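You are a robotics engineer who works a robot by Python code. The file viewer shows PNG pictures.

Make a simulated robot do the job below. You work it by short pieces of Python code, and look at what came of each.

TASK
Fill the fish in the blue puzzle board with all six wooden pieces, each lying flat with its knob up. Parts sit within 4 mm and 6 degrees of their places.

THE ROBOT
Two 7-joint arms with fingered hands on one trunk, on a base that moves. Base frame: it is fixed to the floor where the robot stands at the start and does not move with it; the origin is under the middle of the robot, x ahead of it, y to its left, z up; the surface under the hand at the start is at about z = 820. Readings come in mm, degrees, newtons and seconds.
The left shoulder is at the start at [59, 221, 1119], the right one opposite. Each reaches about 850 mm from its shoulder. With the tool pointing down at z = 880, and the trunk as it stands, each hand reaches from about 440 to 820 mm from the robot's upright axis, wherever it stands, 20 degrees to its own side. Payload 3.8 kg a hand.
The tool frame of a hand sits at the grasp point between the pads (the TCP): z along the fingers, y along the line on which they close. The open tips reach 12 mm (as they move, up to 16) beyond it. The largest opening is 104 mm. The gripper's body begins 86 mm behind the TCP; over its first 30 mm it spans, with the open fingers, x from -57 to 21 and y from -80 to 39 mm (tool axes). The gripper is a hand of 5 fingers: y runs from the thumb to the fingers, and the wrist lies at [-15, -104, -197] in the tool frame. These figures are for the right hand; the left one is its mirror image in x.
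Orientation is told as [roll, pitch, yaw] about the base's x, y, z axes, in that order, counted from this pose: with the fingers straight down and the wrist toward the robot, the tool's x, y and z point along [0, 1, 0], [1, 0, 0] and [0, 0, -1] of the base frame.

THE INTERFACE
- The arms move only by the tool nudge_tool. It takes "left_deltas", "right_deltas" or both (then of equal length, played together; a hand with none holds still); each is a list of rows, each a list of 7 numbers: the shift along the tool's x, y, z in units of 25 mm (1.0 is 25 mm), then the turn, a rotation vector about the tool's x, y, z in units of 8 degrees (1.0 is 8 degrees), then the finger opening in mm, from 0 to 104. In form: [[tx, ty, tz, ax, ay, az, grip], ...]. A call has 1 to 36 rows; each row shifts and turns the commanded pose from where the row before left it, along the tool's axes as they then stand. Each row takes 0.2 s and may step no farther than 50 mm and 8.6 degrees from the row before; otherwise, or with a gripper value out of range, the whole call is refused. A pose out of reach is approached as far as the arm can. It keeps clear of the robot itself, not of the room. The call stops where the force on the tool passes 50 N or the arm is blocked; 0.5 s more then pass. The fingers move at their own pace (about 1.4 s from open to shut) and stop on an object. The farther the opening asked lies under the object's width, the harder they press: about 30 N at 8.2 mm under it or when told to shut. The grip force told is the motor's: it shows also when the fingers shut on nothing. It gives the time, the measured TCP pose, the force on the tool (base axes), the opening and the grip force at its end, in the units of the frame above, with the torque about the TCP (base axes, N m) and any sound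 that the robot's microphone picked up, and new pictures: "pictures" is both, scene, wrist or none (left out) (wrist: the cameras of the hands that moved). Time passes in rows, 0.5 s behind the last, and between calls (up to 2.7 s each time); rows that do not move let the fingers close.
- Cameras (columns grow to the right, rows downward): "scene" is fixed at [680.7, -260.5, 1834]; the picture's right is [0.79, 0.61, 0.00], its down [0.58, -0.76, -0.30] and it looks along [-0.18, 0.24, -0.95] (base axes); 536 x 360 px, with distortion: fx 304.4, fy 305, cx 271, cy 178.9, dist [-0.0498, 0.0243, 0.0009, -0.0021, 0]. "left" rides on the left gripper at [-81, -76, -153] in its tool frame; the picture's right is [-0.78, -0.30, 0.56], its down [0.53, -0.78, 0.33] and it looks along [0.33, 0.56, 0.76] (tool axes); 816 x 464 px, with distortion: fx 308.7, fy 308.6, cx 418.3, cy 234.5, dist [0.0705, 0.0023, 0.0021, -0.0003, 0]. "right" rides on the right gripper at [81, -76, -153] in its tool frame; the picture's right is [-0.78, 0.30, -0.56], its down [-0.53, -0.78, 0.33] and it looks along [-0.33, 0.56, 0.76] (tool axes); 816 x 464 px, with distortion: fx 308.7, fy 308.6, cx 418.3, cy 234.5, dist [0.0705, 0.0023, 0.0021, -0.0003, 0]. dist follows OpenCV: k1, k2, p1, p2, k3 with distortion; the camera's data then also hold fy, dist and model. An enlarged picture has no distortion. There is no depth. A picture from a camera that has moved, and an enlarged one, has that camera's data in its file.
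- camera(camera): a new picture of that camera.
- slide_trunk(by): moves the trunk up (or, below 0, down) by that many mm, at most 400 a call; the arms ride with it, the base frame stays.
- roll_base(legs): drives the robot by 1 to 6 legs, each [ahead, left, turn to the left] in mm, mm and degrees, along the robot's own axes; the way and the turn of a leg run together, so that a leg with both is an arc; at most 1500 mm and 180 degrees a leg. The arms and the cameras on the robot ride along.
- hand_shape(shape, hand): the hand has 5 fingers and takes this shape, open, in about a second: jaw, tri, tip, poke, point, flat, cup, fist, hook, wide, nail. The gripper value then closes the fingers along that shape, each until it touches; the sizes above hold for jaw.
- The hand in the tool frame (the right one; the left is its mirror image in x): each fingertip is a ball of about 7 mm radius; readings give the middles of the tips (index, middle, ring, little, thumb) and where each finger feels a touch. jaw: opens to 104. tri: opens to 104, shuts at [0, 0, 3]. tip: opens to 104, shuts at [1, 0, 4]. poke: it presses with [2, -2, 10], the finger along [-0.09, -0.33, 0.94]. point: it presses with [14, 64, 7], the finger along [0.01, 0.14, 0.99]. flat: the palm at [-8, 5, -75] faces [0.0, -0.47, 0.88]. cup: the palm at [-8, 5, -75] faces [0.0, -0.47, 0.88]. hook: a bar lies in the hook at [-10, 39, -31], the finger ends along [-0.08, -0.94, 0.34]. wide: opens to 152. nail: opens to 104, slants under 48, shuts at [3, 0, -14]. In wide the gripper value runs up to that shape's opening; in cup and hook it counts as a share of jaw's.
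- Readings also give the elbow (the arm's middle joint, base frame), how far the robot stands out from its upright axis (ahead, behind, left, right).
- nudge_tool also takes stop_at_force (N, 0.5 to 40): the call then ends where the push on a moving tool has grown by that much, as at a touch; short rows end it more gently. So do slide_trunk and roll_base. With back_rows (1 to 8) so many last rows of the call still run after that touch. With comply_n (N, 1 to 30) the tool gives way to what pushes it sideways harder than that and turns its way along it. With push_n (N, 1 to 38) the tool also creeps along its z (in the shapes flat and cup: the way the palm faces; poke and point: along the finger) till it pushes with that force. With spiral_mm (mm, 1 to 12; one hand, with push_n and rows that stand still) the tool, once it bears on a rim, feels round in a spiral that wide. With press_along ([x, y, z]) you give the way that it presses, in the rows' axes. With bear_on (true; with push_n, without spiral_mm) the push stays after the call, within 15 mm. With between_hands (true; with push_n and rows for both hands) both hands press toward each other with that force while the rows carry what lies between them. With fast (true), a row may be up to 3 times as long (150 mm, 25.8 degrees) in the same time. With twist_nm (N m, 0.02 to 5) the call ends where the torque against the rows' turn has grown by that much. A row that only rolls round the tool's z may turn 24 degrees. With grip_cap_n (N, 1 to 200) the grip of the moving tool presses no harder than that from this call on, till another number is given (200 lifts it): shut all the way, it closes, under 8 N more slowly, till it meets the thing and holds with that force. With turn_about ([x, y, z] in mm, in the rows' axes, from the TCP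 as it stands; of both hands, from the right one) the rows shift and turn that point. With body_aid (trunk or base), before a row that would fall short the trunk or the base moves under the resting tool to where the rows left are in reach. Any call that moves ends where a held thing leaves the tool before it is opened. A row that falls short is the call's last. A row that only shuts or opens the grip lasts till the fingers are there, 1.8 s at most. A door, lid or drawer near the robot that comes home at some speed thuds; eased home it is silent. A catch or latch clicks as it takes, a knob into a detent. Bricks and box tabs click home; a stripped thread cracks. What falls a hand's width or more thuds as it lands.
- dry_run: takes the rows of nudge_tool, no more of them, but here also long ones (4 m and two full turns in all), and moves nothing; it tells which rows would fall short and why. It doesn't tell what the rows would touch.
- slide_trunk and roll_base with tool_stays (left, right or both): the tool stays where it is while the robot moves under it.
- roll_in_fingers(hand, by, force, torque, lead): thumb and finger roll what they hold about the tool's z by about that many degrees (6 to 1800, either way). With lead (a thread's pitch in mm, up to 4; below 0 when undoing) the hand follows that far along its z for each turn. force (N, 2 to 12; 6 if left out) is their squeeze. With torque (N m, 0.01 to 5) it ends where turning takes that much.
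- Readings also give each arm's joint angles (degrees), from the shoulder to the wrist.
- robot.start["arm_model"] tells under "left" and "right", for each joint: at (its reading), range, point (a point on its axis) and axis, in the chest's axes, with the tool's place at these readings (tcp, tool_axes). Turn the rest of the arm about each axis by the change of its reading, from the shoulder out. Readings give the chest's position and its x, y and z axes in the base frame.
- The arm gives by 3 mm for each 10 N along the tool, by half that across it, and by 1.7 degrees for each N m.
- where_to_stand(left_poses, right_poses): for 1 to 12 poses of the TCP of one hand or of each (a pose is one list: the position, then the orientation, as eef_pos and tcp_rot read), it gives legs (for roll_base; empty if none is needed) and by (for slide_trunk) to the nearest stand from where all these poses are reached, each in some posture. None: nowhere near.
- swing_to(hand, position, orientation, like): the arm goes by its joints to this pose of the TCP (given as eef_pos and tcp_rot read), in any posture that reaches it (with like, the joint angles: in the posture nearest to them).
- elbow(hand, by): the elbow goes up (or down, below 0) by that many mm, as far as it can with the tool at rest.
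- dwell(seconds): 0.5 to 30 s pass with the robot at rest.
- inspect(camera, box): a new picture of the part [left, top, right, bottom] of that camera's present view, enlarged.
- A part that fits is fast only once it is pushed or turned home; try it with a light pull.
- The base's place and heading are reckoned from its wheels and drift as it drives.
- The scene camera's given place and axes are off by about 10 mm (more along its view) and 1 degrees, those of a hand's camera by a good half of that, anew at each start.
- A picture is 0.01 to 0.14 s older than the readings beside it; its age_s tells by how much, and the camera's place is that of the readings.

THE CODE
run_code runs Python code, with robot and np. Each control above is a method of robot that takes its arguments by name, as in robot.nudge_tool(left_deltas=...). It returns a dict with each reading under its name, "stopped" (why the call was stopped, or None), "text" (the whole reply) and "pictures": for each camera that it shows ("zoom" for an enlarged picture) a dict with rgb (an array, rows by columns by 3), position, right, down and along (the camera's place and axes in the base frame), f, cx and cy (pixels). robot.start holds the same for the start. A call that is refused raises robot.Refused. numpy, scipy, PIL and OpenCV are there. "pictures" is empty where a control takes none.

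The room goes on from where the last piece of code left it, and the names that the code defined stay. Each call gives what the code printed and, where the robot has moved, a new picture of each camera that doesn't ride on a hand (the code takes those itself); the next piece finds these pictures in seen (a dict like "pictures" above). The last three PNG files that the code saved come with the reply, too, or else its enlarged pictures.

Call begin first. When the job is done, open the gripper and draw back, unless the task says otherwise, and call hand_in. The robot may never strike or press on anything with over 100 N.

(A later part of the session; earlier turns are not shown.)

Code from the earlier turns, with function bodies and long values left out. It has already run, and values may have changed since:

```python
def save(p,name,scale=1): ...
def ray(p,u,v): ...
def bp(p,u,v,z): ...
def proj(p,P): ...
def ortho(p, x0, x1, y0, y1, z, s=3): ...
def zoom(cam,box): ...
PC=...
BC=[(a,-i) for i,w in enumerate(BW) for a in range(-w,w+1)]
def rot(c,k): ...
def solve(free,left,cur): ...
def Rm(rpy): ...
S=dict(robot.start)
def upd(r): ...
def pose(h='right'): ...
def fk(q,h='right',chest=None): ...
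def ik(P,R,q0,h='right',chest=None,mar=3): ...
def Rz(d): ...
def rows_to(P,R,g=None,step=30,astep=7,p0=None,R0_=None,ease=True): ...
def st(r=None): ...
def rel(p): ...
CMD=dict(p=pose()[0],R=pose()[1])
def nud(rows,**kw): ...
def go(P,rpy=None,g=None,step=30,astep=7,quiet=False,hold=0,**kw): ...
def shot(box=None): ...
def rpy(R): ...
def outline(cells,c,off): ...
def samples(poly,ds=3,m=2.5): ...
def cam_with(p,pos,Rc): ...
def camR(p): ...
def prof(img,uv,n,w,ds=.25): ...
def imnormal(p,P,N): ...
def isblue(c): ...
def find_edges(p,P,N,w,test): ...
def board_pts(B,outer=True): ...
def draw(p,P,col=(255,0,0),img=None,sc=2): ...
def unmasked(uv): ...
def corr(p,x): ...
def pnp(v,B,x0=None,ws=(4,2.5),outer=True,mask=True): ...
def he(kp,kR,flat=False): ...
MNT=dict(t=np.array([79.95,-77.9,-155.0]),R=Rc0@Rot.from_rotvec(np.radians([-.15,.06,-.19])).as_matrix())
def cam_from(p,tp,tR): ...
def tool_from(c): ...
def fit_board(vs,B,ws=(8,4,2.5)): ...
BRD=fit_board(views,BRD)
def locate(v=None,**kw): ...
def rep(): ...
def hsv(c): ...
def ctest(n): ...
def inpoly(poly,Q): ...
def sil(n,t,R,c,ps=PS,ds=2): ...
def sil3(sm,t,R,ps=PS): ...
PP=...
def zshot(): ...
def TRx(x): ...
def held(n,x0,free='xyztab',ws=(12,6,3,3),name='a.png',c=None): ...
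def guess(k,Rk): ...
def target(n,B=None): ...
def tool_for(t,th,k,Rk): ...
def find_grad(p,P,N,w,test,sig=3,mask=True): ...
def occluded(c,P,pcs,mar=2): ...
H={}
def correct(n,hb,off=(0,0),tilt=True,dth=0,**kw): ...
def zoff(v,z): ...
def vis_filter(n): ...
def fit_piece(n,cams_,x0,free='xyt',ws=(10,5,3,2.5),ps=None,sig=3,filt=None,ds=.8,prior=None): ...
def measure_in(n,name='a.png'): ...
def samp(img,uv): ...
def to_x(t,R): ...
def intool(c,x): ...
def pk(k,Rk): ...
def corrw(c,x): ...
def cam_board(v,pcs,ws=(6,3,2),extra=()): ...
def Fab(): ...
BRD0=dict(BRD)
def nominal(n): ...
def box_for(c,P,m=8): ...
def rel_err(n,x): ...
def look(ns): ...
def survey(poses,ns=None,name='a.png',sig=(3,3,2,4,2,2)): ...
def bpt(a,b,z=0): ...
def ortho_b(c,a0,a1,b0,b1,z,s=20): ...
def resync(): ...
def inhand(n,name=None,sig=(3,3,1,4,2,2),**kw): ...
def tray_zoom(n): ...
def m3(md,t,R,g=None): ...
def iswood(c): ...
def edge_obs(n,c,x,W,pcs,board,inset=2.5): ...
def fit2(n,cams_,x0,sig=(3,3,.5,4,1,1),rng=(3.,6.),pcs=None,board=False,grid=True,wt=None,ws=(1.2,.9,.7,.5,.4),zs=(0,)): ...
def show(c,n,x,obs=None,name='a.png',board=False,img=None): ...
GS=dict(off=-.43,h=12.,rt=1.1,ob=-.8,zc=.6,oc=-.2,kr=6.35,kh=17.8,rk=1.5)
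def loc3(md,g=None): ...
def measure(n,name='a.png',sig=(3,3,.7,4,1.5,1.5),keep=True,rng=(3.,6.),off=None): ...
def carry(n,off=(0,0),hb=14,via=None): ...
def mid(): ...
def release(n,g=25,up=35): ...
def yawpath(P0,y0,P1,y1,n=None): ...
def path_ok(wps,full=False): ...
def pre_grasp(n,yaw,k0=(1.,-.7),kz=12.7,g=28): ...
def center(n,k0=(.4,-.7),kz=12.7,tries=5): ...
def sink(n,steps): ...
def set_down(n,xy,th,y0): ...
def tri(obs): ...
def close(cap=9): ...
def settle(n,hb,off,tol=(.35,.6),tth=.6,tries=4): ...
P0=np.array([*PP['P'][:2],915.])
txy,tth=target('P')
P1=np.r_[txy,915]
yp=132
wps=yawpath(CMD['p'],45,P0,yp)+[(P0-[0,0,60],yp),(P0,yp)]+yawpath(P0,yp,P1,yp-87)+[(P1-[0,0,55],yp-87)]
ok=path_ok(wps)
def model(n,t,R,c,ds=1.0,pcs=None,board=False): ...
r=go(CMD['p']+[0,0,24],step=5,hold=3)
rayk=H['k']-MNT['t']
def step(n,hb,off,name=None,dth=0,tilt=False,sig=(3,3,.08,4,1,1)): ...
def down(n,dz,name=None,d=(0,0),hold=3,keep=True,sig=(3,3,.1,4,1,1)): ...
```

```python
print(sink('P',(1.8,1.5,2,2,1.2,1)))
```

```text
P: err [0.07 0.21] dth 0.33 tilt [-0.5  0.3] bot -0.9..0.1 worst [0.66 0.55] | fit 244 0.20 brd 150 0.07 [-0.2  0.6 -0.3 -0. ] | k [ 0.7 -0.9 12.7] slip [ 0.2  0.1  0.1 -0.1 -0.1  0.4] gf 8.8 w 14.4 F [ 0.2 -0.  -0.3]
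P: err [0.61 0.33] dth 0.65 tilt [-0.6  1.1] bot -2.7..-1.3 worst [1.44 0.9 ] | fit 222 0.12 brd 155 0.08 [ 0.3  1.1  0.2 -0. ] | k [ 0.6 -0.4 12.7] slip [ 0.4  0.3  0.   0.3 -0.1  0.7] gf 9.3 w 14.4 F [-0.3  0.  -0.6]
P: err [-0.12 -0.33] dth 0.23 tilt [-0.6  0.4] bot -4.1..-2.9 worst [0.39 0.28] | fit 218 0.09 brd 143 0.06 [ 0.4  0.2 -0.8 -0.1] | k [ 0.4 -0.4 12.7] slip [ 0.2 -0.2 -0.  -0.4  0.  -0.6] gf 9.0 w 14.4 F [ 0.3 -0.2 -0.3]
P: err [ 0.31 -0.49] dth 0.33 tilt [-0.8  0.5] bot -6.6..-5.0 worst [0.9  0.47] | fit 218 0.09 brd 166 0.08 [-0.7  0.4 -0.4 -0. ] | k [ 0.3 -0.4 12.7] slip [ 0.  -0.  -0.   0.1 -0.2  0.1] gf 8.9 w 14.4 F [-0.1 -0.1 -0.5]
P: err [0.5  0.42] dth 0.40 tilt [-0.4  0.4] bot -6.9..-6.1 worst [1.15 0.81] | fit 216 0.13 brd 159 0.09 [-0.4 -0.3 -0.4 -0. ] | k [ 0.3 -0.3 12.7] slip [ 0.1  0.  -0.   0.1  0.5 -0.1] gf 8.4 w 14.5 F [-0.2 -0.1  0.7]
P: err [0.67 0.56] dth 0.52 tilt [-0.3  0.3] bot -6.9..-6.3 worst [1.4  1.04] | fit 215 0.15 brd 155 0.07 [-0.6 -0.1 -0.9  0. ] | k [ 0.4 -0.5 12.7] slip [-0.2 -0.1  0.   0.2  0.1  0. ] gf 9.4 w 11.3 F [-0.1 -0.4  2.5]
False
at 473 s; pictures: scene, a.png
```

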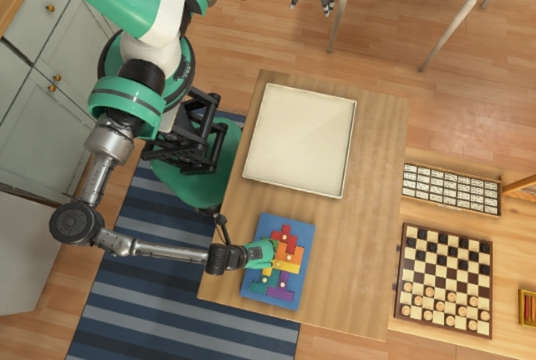

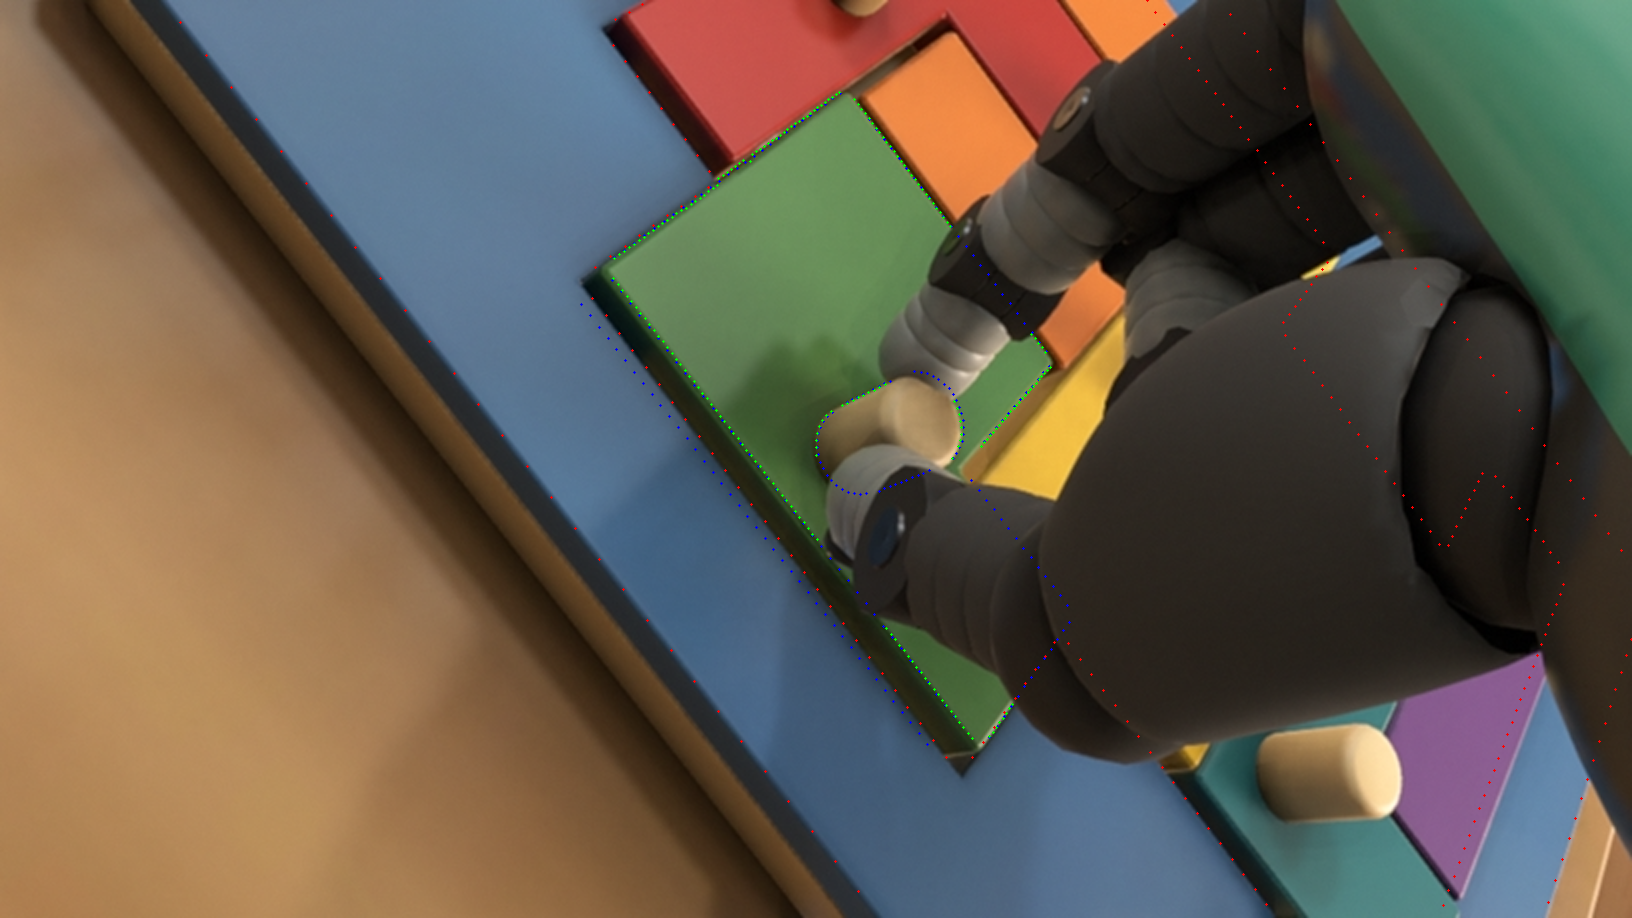

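```python
go(CMD['p']+[0,0,.6],hold=2,quiet=True)
release('P',g=24)
go(CMD['p']+[0,0,20],quiet=True)
csf,zsf=survey([(bpt(20,-120,80),45),(bpt(60,-190,80),35),(bpt(60,-230,80),20),(bpt(40,-160,100),10)],sig=(3,3,1,4,1.5,1.5),name=None)
save(np.hstack([ortho_b(c_,-100,100,-240,45,4.6,2.5) for c_ in csf[1:]]),'a.png')
save(csf[2],'b.png',1.8)
```

```text
t 476.7 pos [624.6, -212.6, 859.9] rot [0.3, -3.2, 47.7] F [-0.5, 0.0, 1.0] w 26.1 gf 0.1 stop None
[1.1, 18.4, 3.9] [0.2, -19.5, 3.0] [[1.0, 7.2, 3.5], None, None, None, [1.2, -5.5, 3.1]]
 view [ 0.6  1.4  0.1  0.1  0.  -0.1] 157 0.06
 view [-0.8  0.6 -0.1  0.1  0.1  0. ] 91 0.05
 view [ 0.6  1.6 -0.5  0.  -0.  -0. ] 77 0.05
 view [ 0.2  0.2 -0.1 -0.   0.  -0.1] 87 0.08
F: err [0.64 0.8 ] dth -0.11 top over board 4.11 tilt [ 0.2 -0.3] fit 1118 0.13
W: err [-0.16 -0.33] dth 0.08 top over board 5.44 tilt [-0.1  0.1] fit 1050 0.16
T: err [-0.02 -0.07] dth -0.75 top over board 5.68 tilt [-0.1  0.3] fit 1274 0.14
L: err [ 0.63 -1.15] dth 0.04 top over board 4.13 tilt [ 0.2 -0.1] fit 1091 0.20
U: err [ 0.68 -1.33] dth -0.21 top over board 4.25 tilt [ 0.3 -0.1] fit 1353 0.13
P: err [0.71 0.48] dth 0.21 top over board 4.07 tilt [-0.4 -0.4] fit 924 0.18
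at 486 s; pictures: scene, a.png, b.png
```

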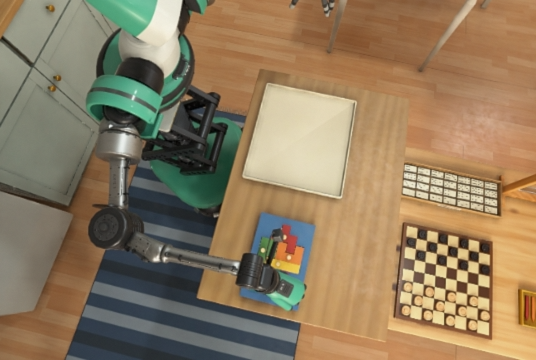

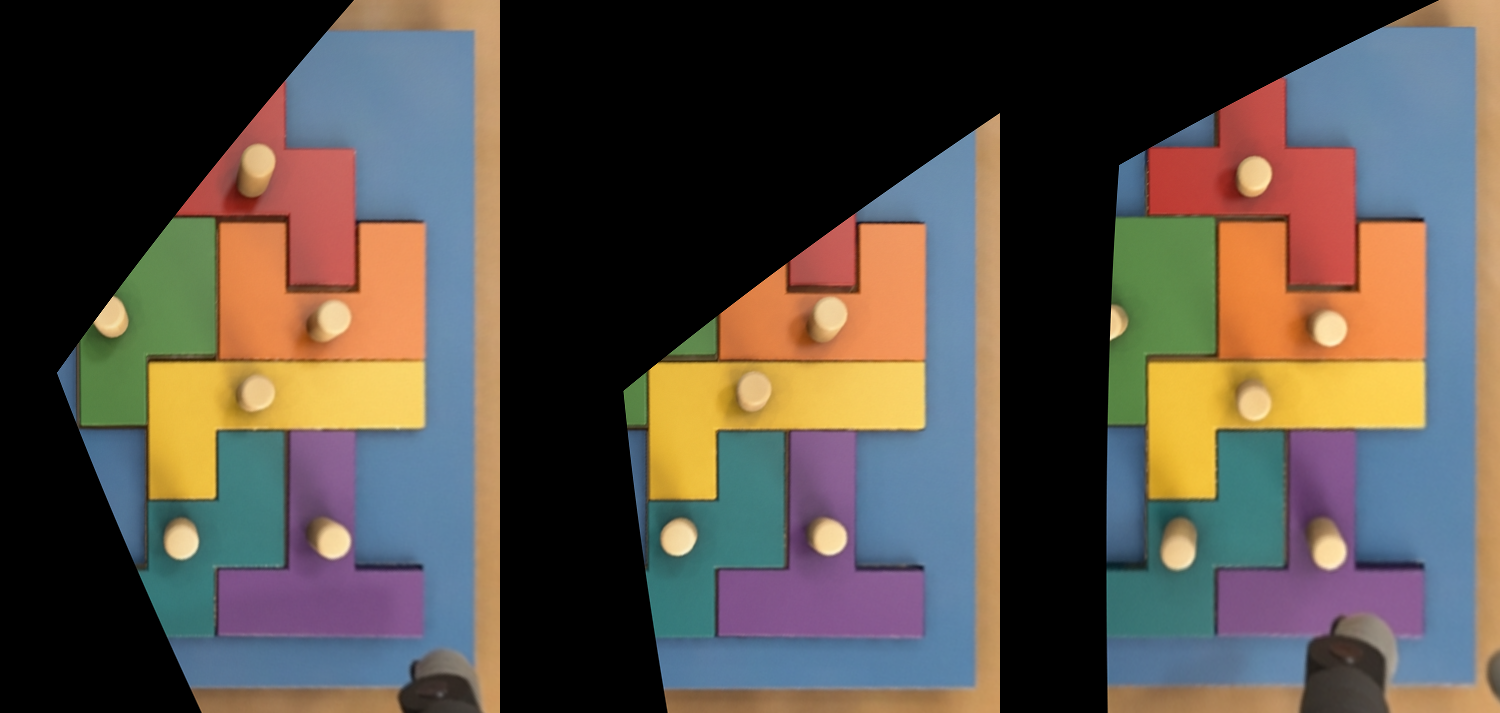

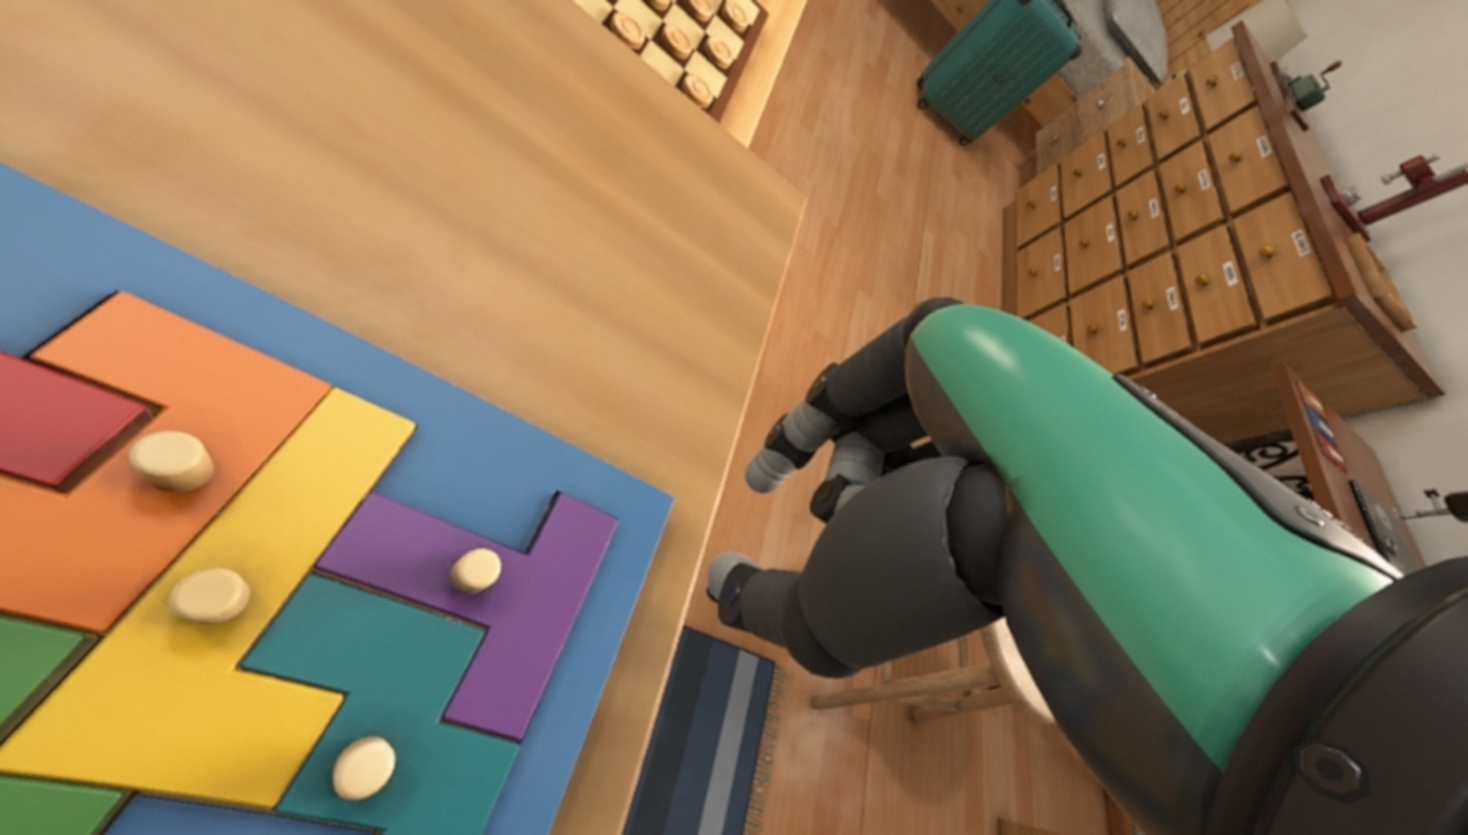

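```python
poses=[(bpt(-10,-200,75),60),(bpt(10,-170,75),10),(bpt(-10,-210,75),-40),(bpt(-20,-190,75),-70)]
ok=path_ok(poses); print(ok)
if ok.startswith('every'):
    csg,zsg=survey(poses,ns=['W','T','L'],sig=(3,3,3,4,1.5,1.5),name='a.png')
```

```text
every row is in reach
 view [ 0.1 -0.5  0.3 -0.  -0.2  0.1] 227 0.17
 view [ 0.2  0.2  0.1  0.  -0.  -0.1] 113 0.07
 view [-0.7 -0.1  0.  -0.  -0.  -0.1] 74 0.05
 view [-0.1 -1.5 -1.2  0.  -0.  -0. ] 97 0.1
W: err [-0.25 -0.42] dth 0.28 top over board 4.69 tilt [ 0.6 -0.3] fit 1323 0.15
T: err [ 0.39 -0.46] dth -0.72 top over board 4.24 tilt [ 0.2 -0.3] fit 1196 0.18
L: err [ 0.23 -0.92] dth 0.17 top over board 4.59 tilt [-0.2 -0.2] fit 1111 0.13
at 497 s; pictures: scene, a.png
```

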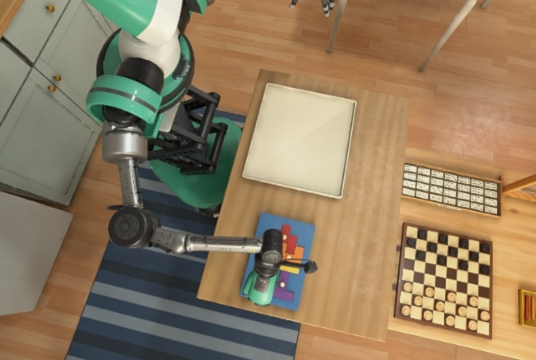

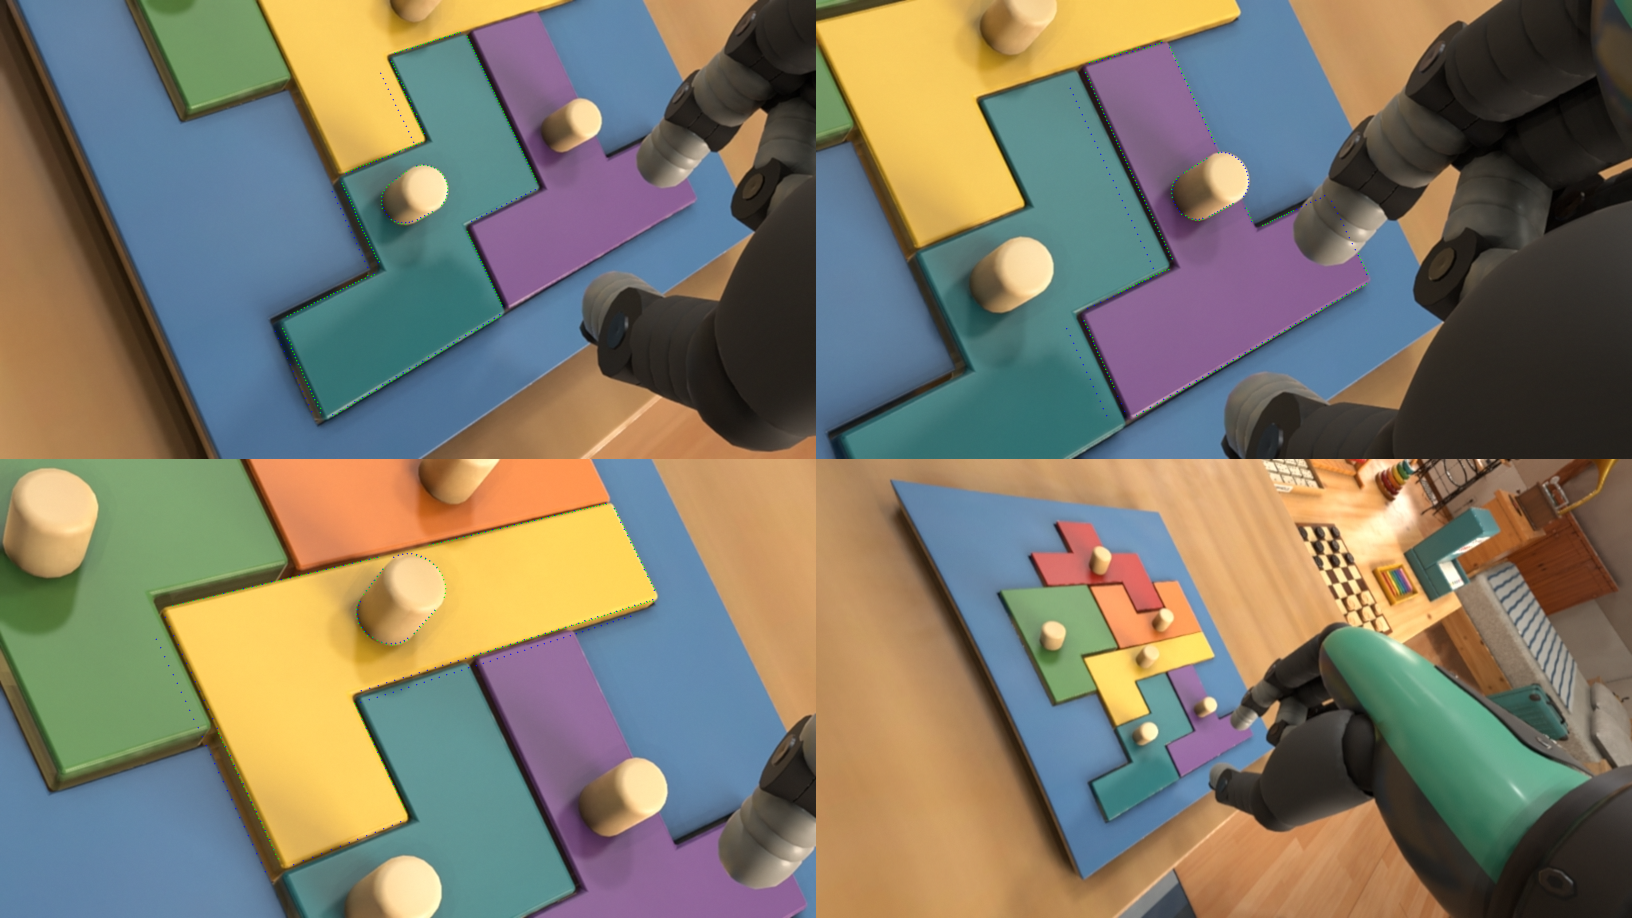

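```python
p1=np.r_[CMD['p'][:2],990]; wps=[(p1,-50),([560,-60,1040],10),([490,60,1060],25)]
ok=path_ok(wps); print(ok)
if ok.startswith('every'):
    for P,y in wps: go(P,y,g=100,quiet=True)
    upd(robot.dwell(seconds=2)); st()
save(zoom('scene',[225,205,330,320]),'a.png',2)
save(zoom('scene',[180,50,536,350]),'b.png',2)
B3=BRD; print('board centre moved',np.linalg.norm((np.array([B3['x'],B3['y'],0])+Rz(B3['th'])@[0,-98,0])-(np.array([BRD0['x'],BRD0['y'],0])+Rz(BRD0['th'])@[0,-98,0])).round(1),B3['th']-BRD0['th'])
```

```text
every row is in reach
t 504.6 pos [492.0, 59.9, 1059.3] rot [-0.1, 0.1, 25.0] F [1.1, -0.2, 0.3] w 94.2 gf 0.0 stop None
board centre moved 8.7 -1.523995871403109
at 505 s; pictures: scene, a.png, b.png
```

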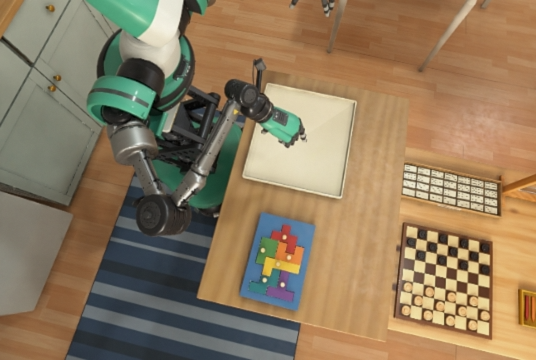

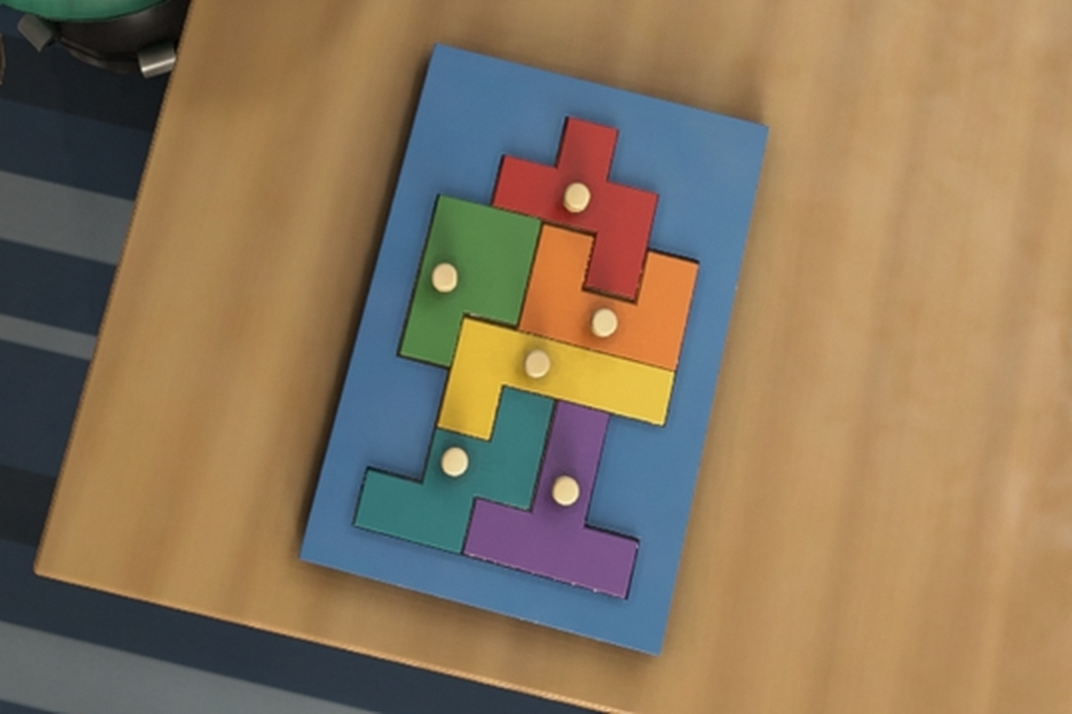

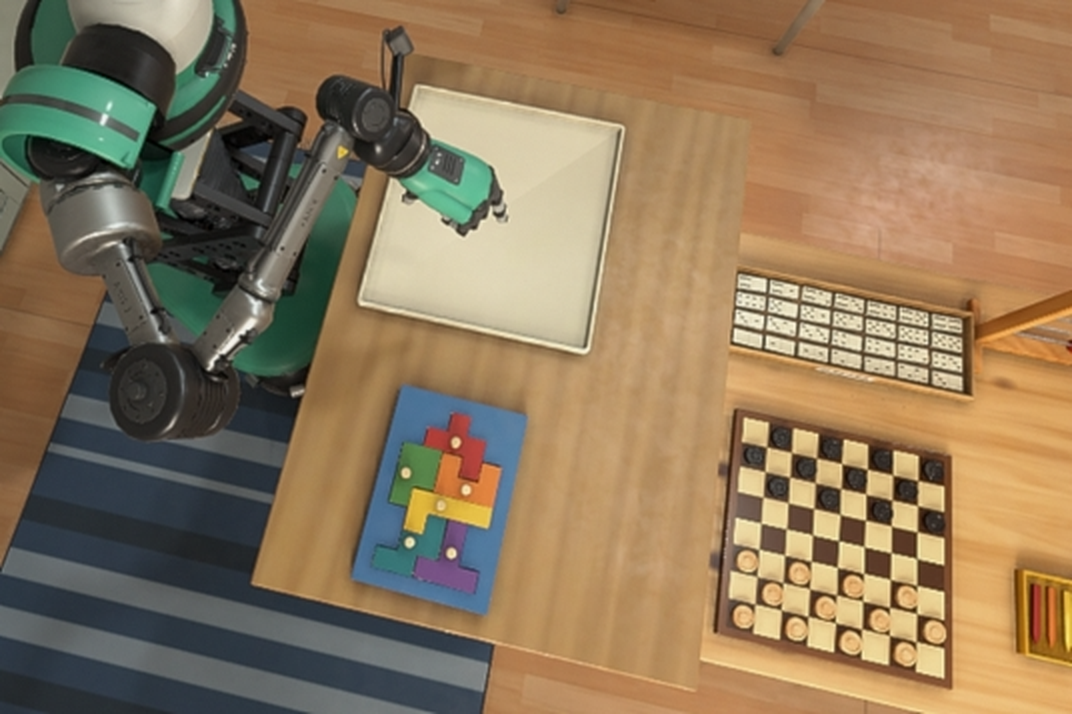

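Request:
hand_in()

```text
Handed in.
```

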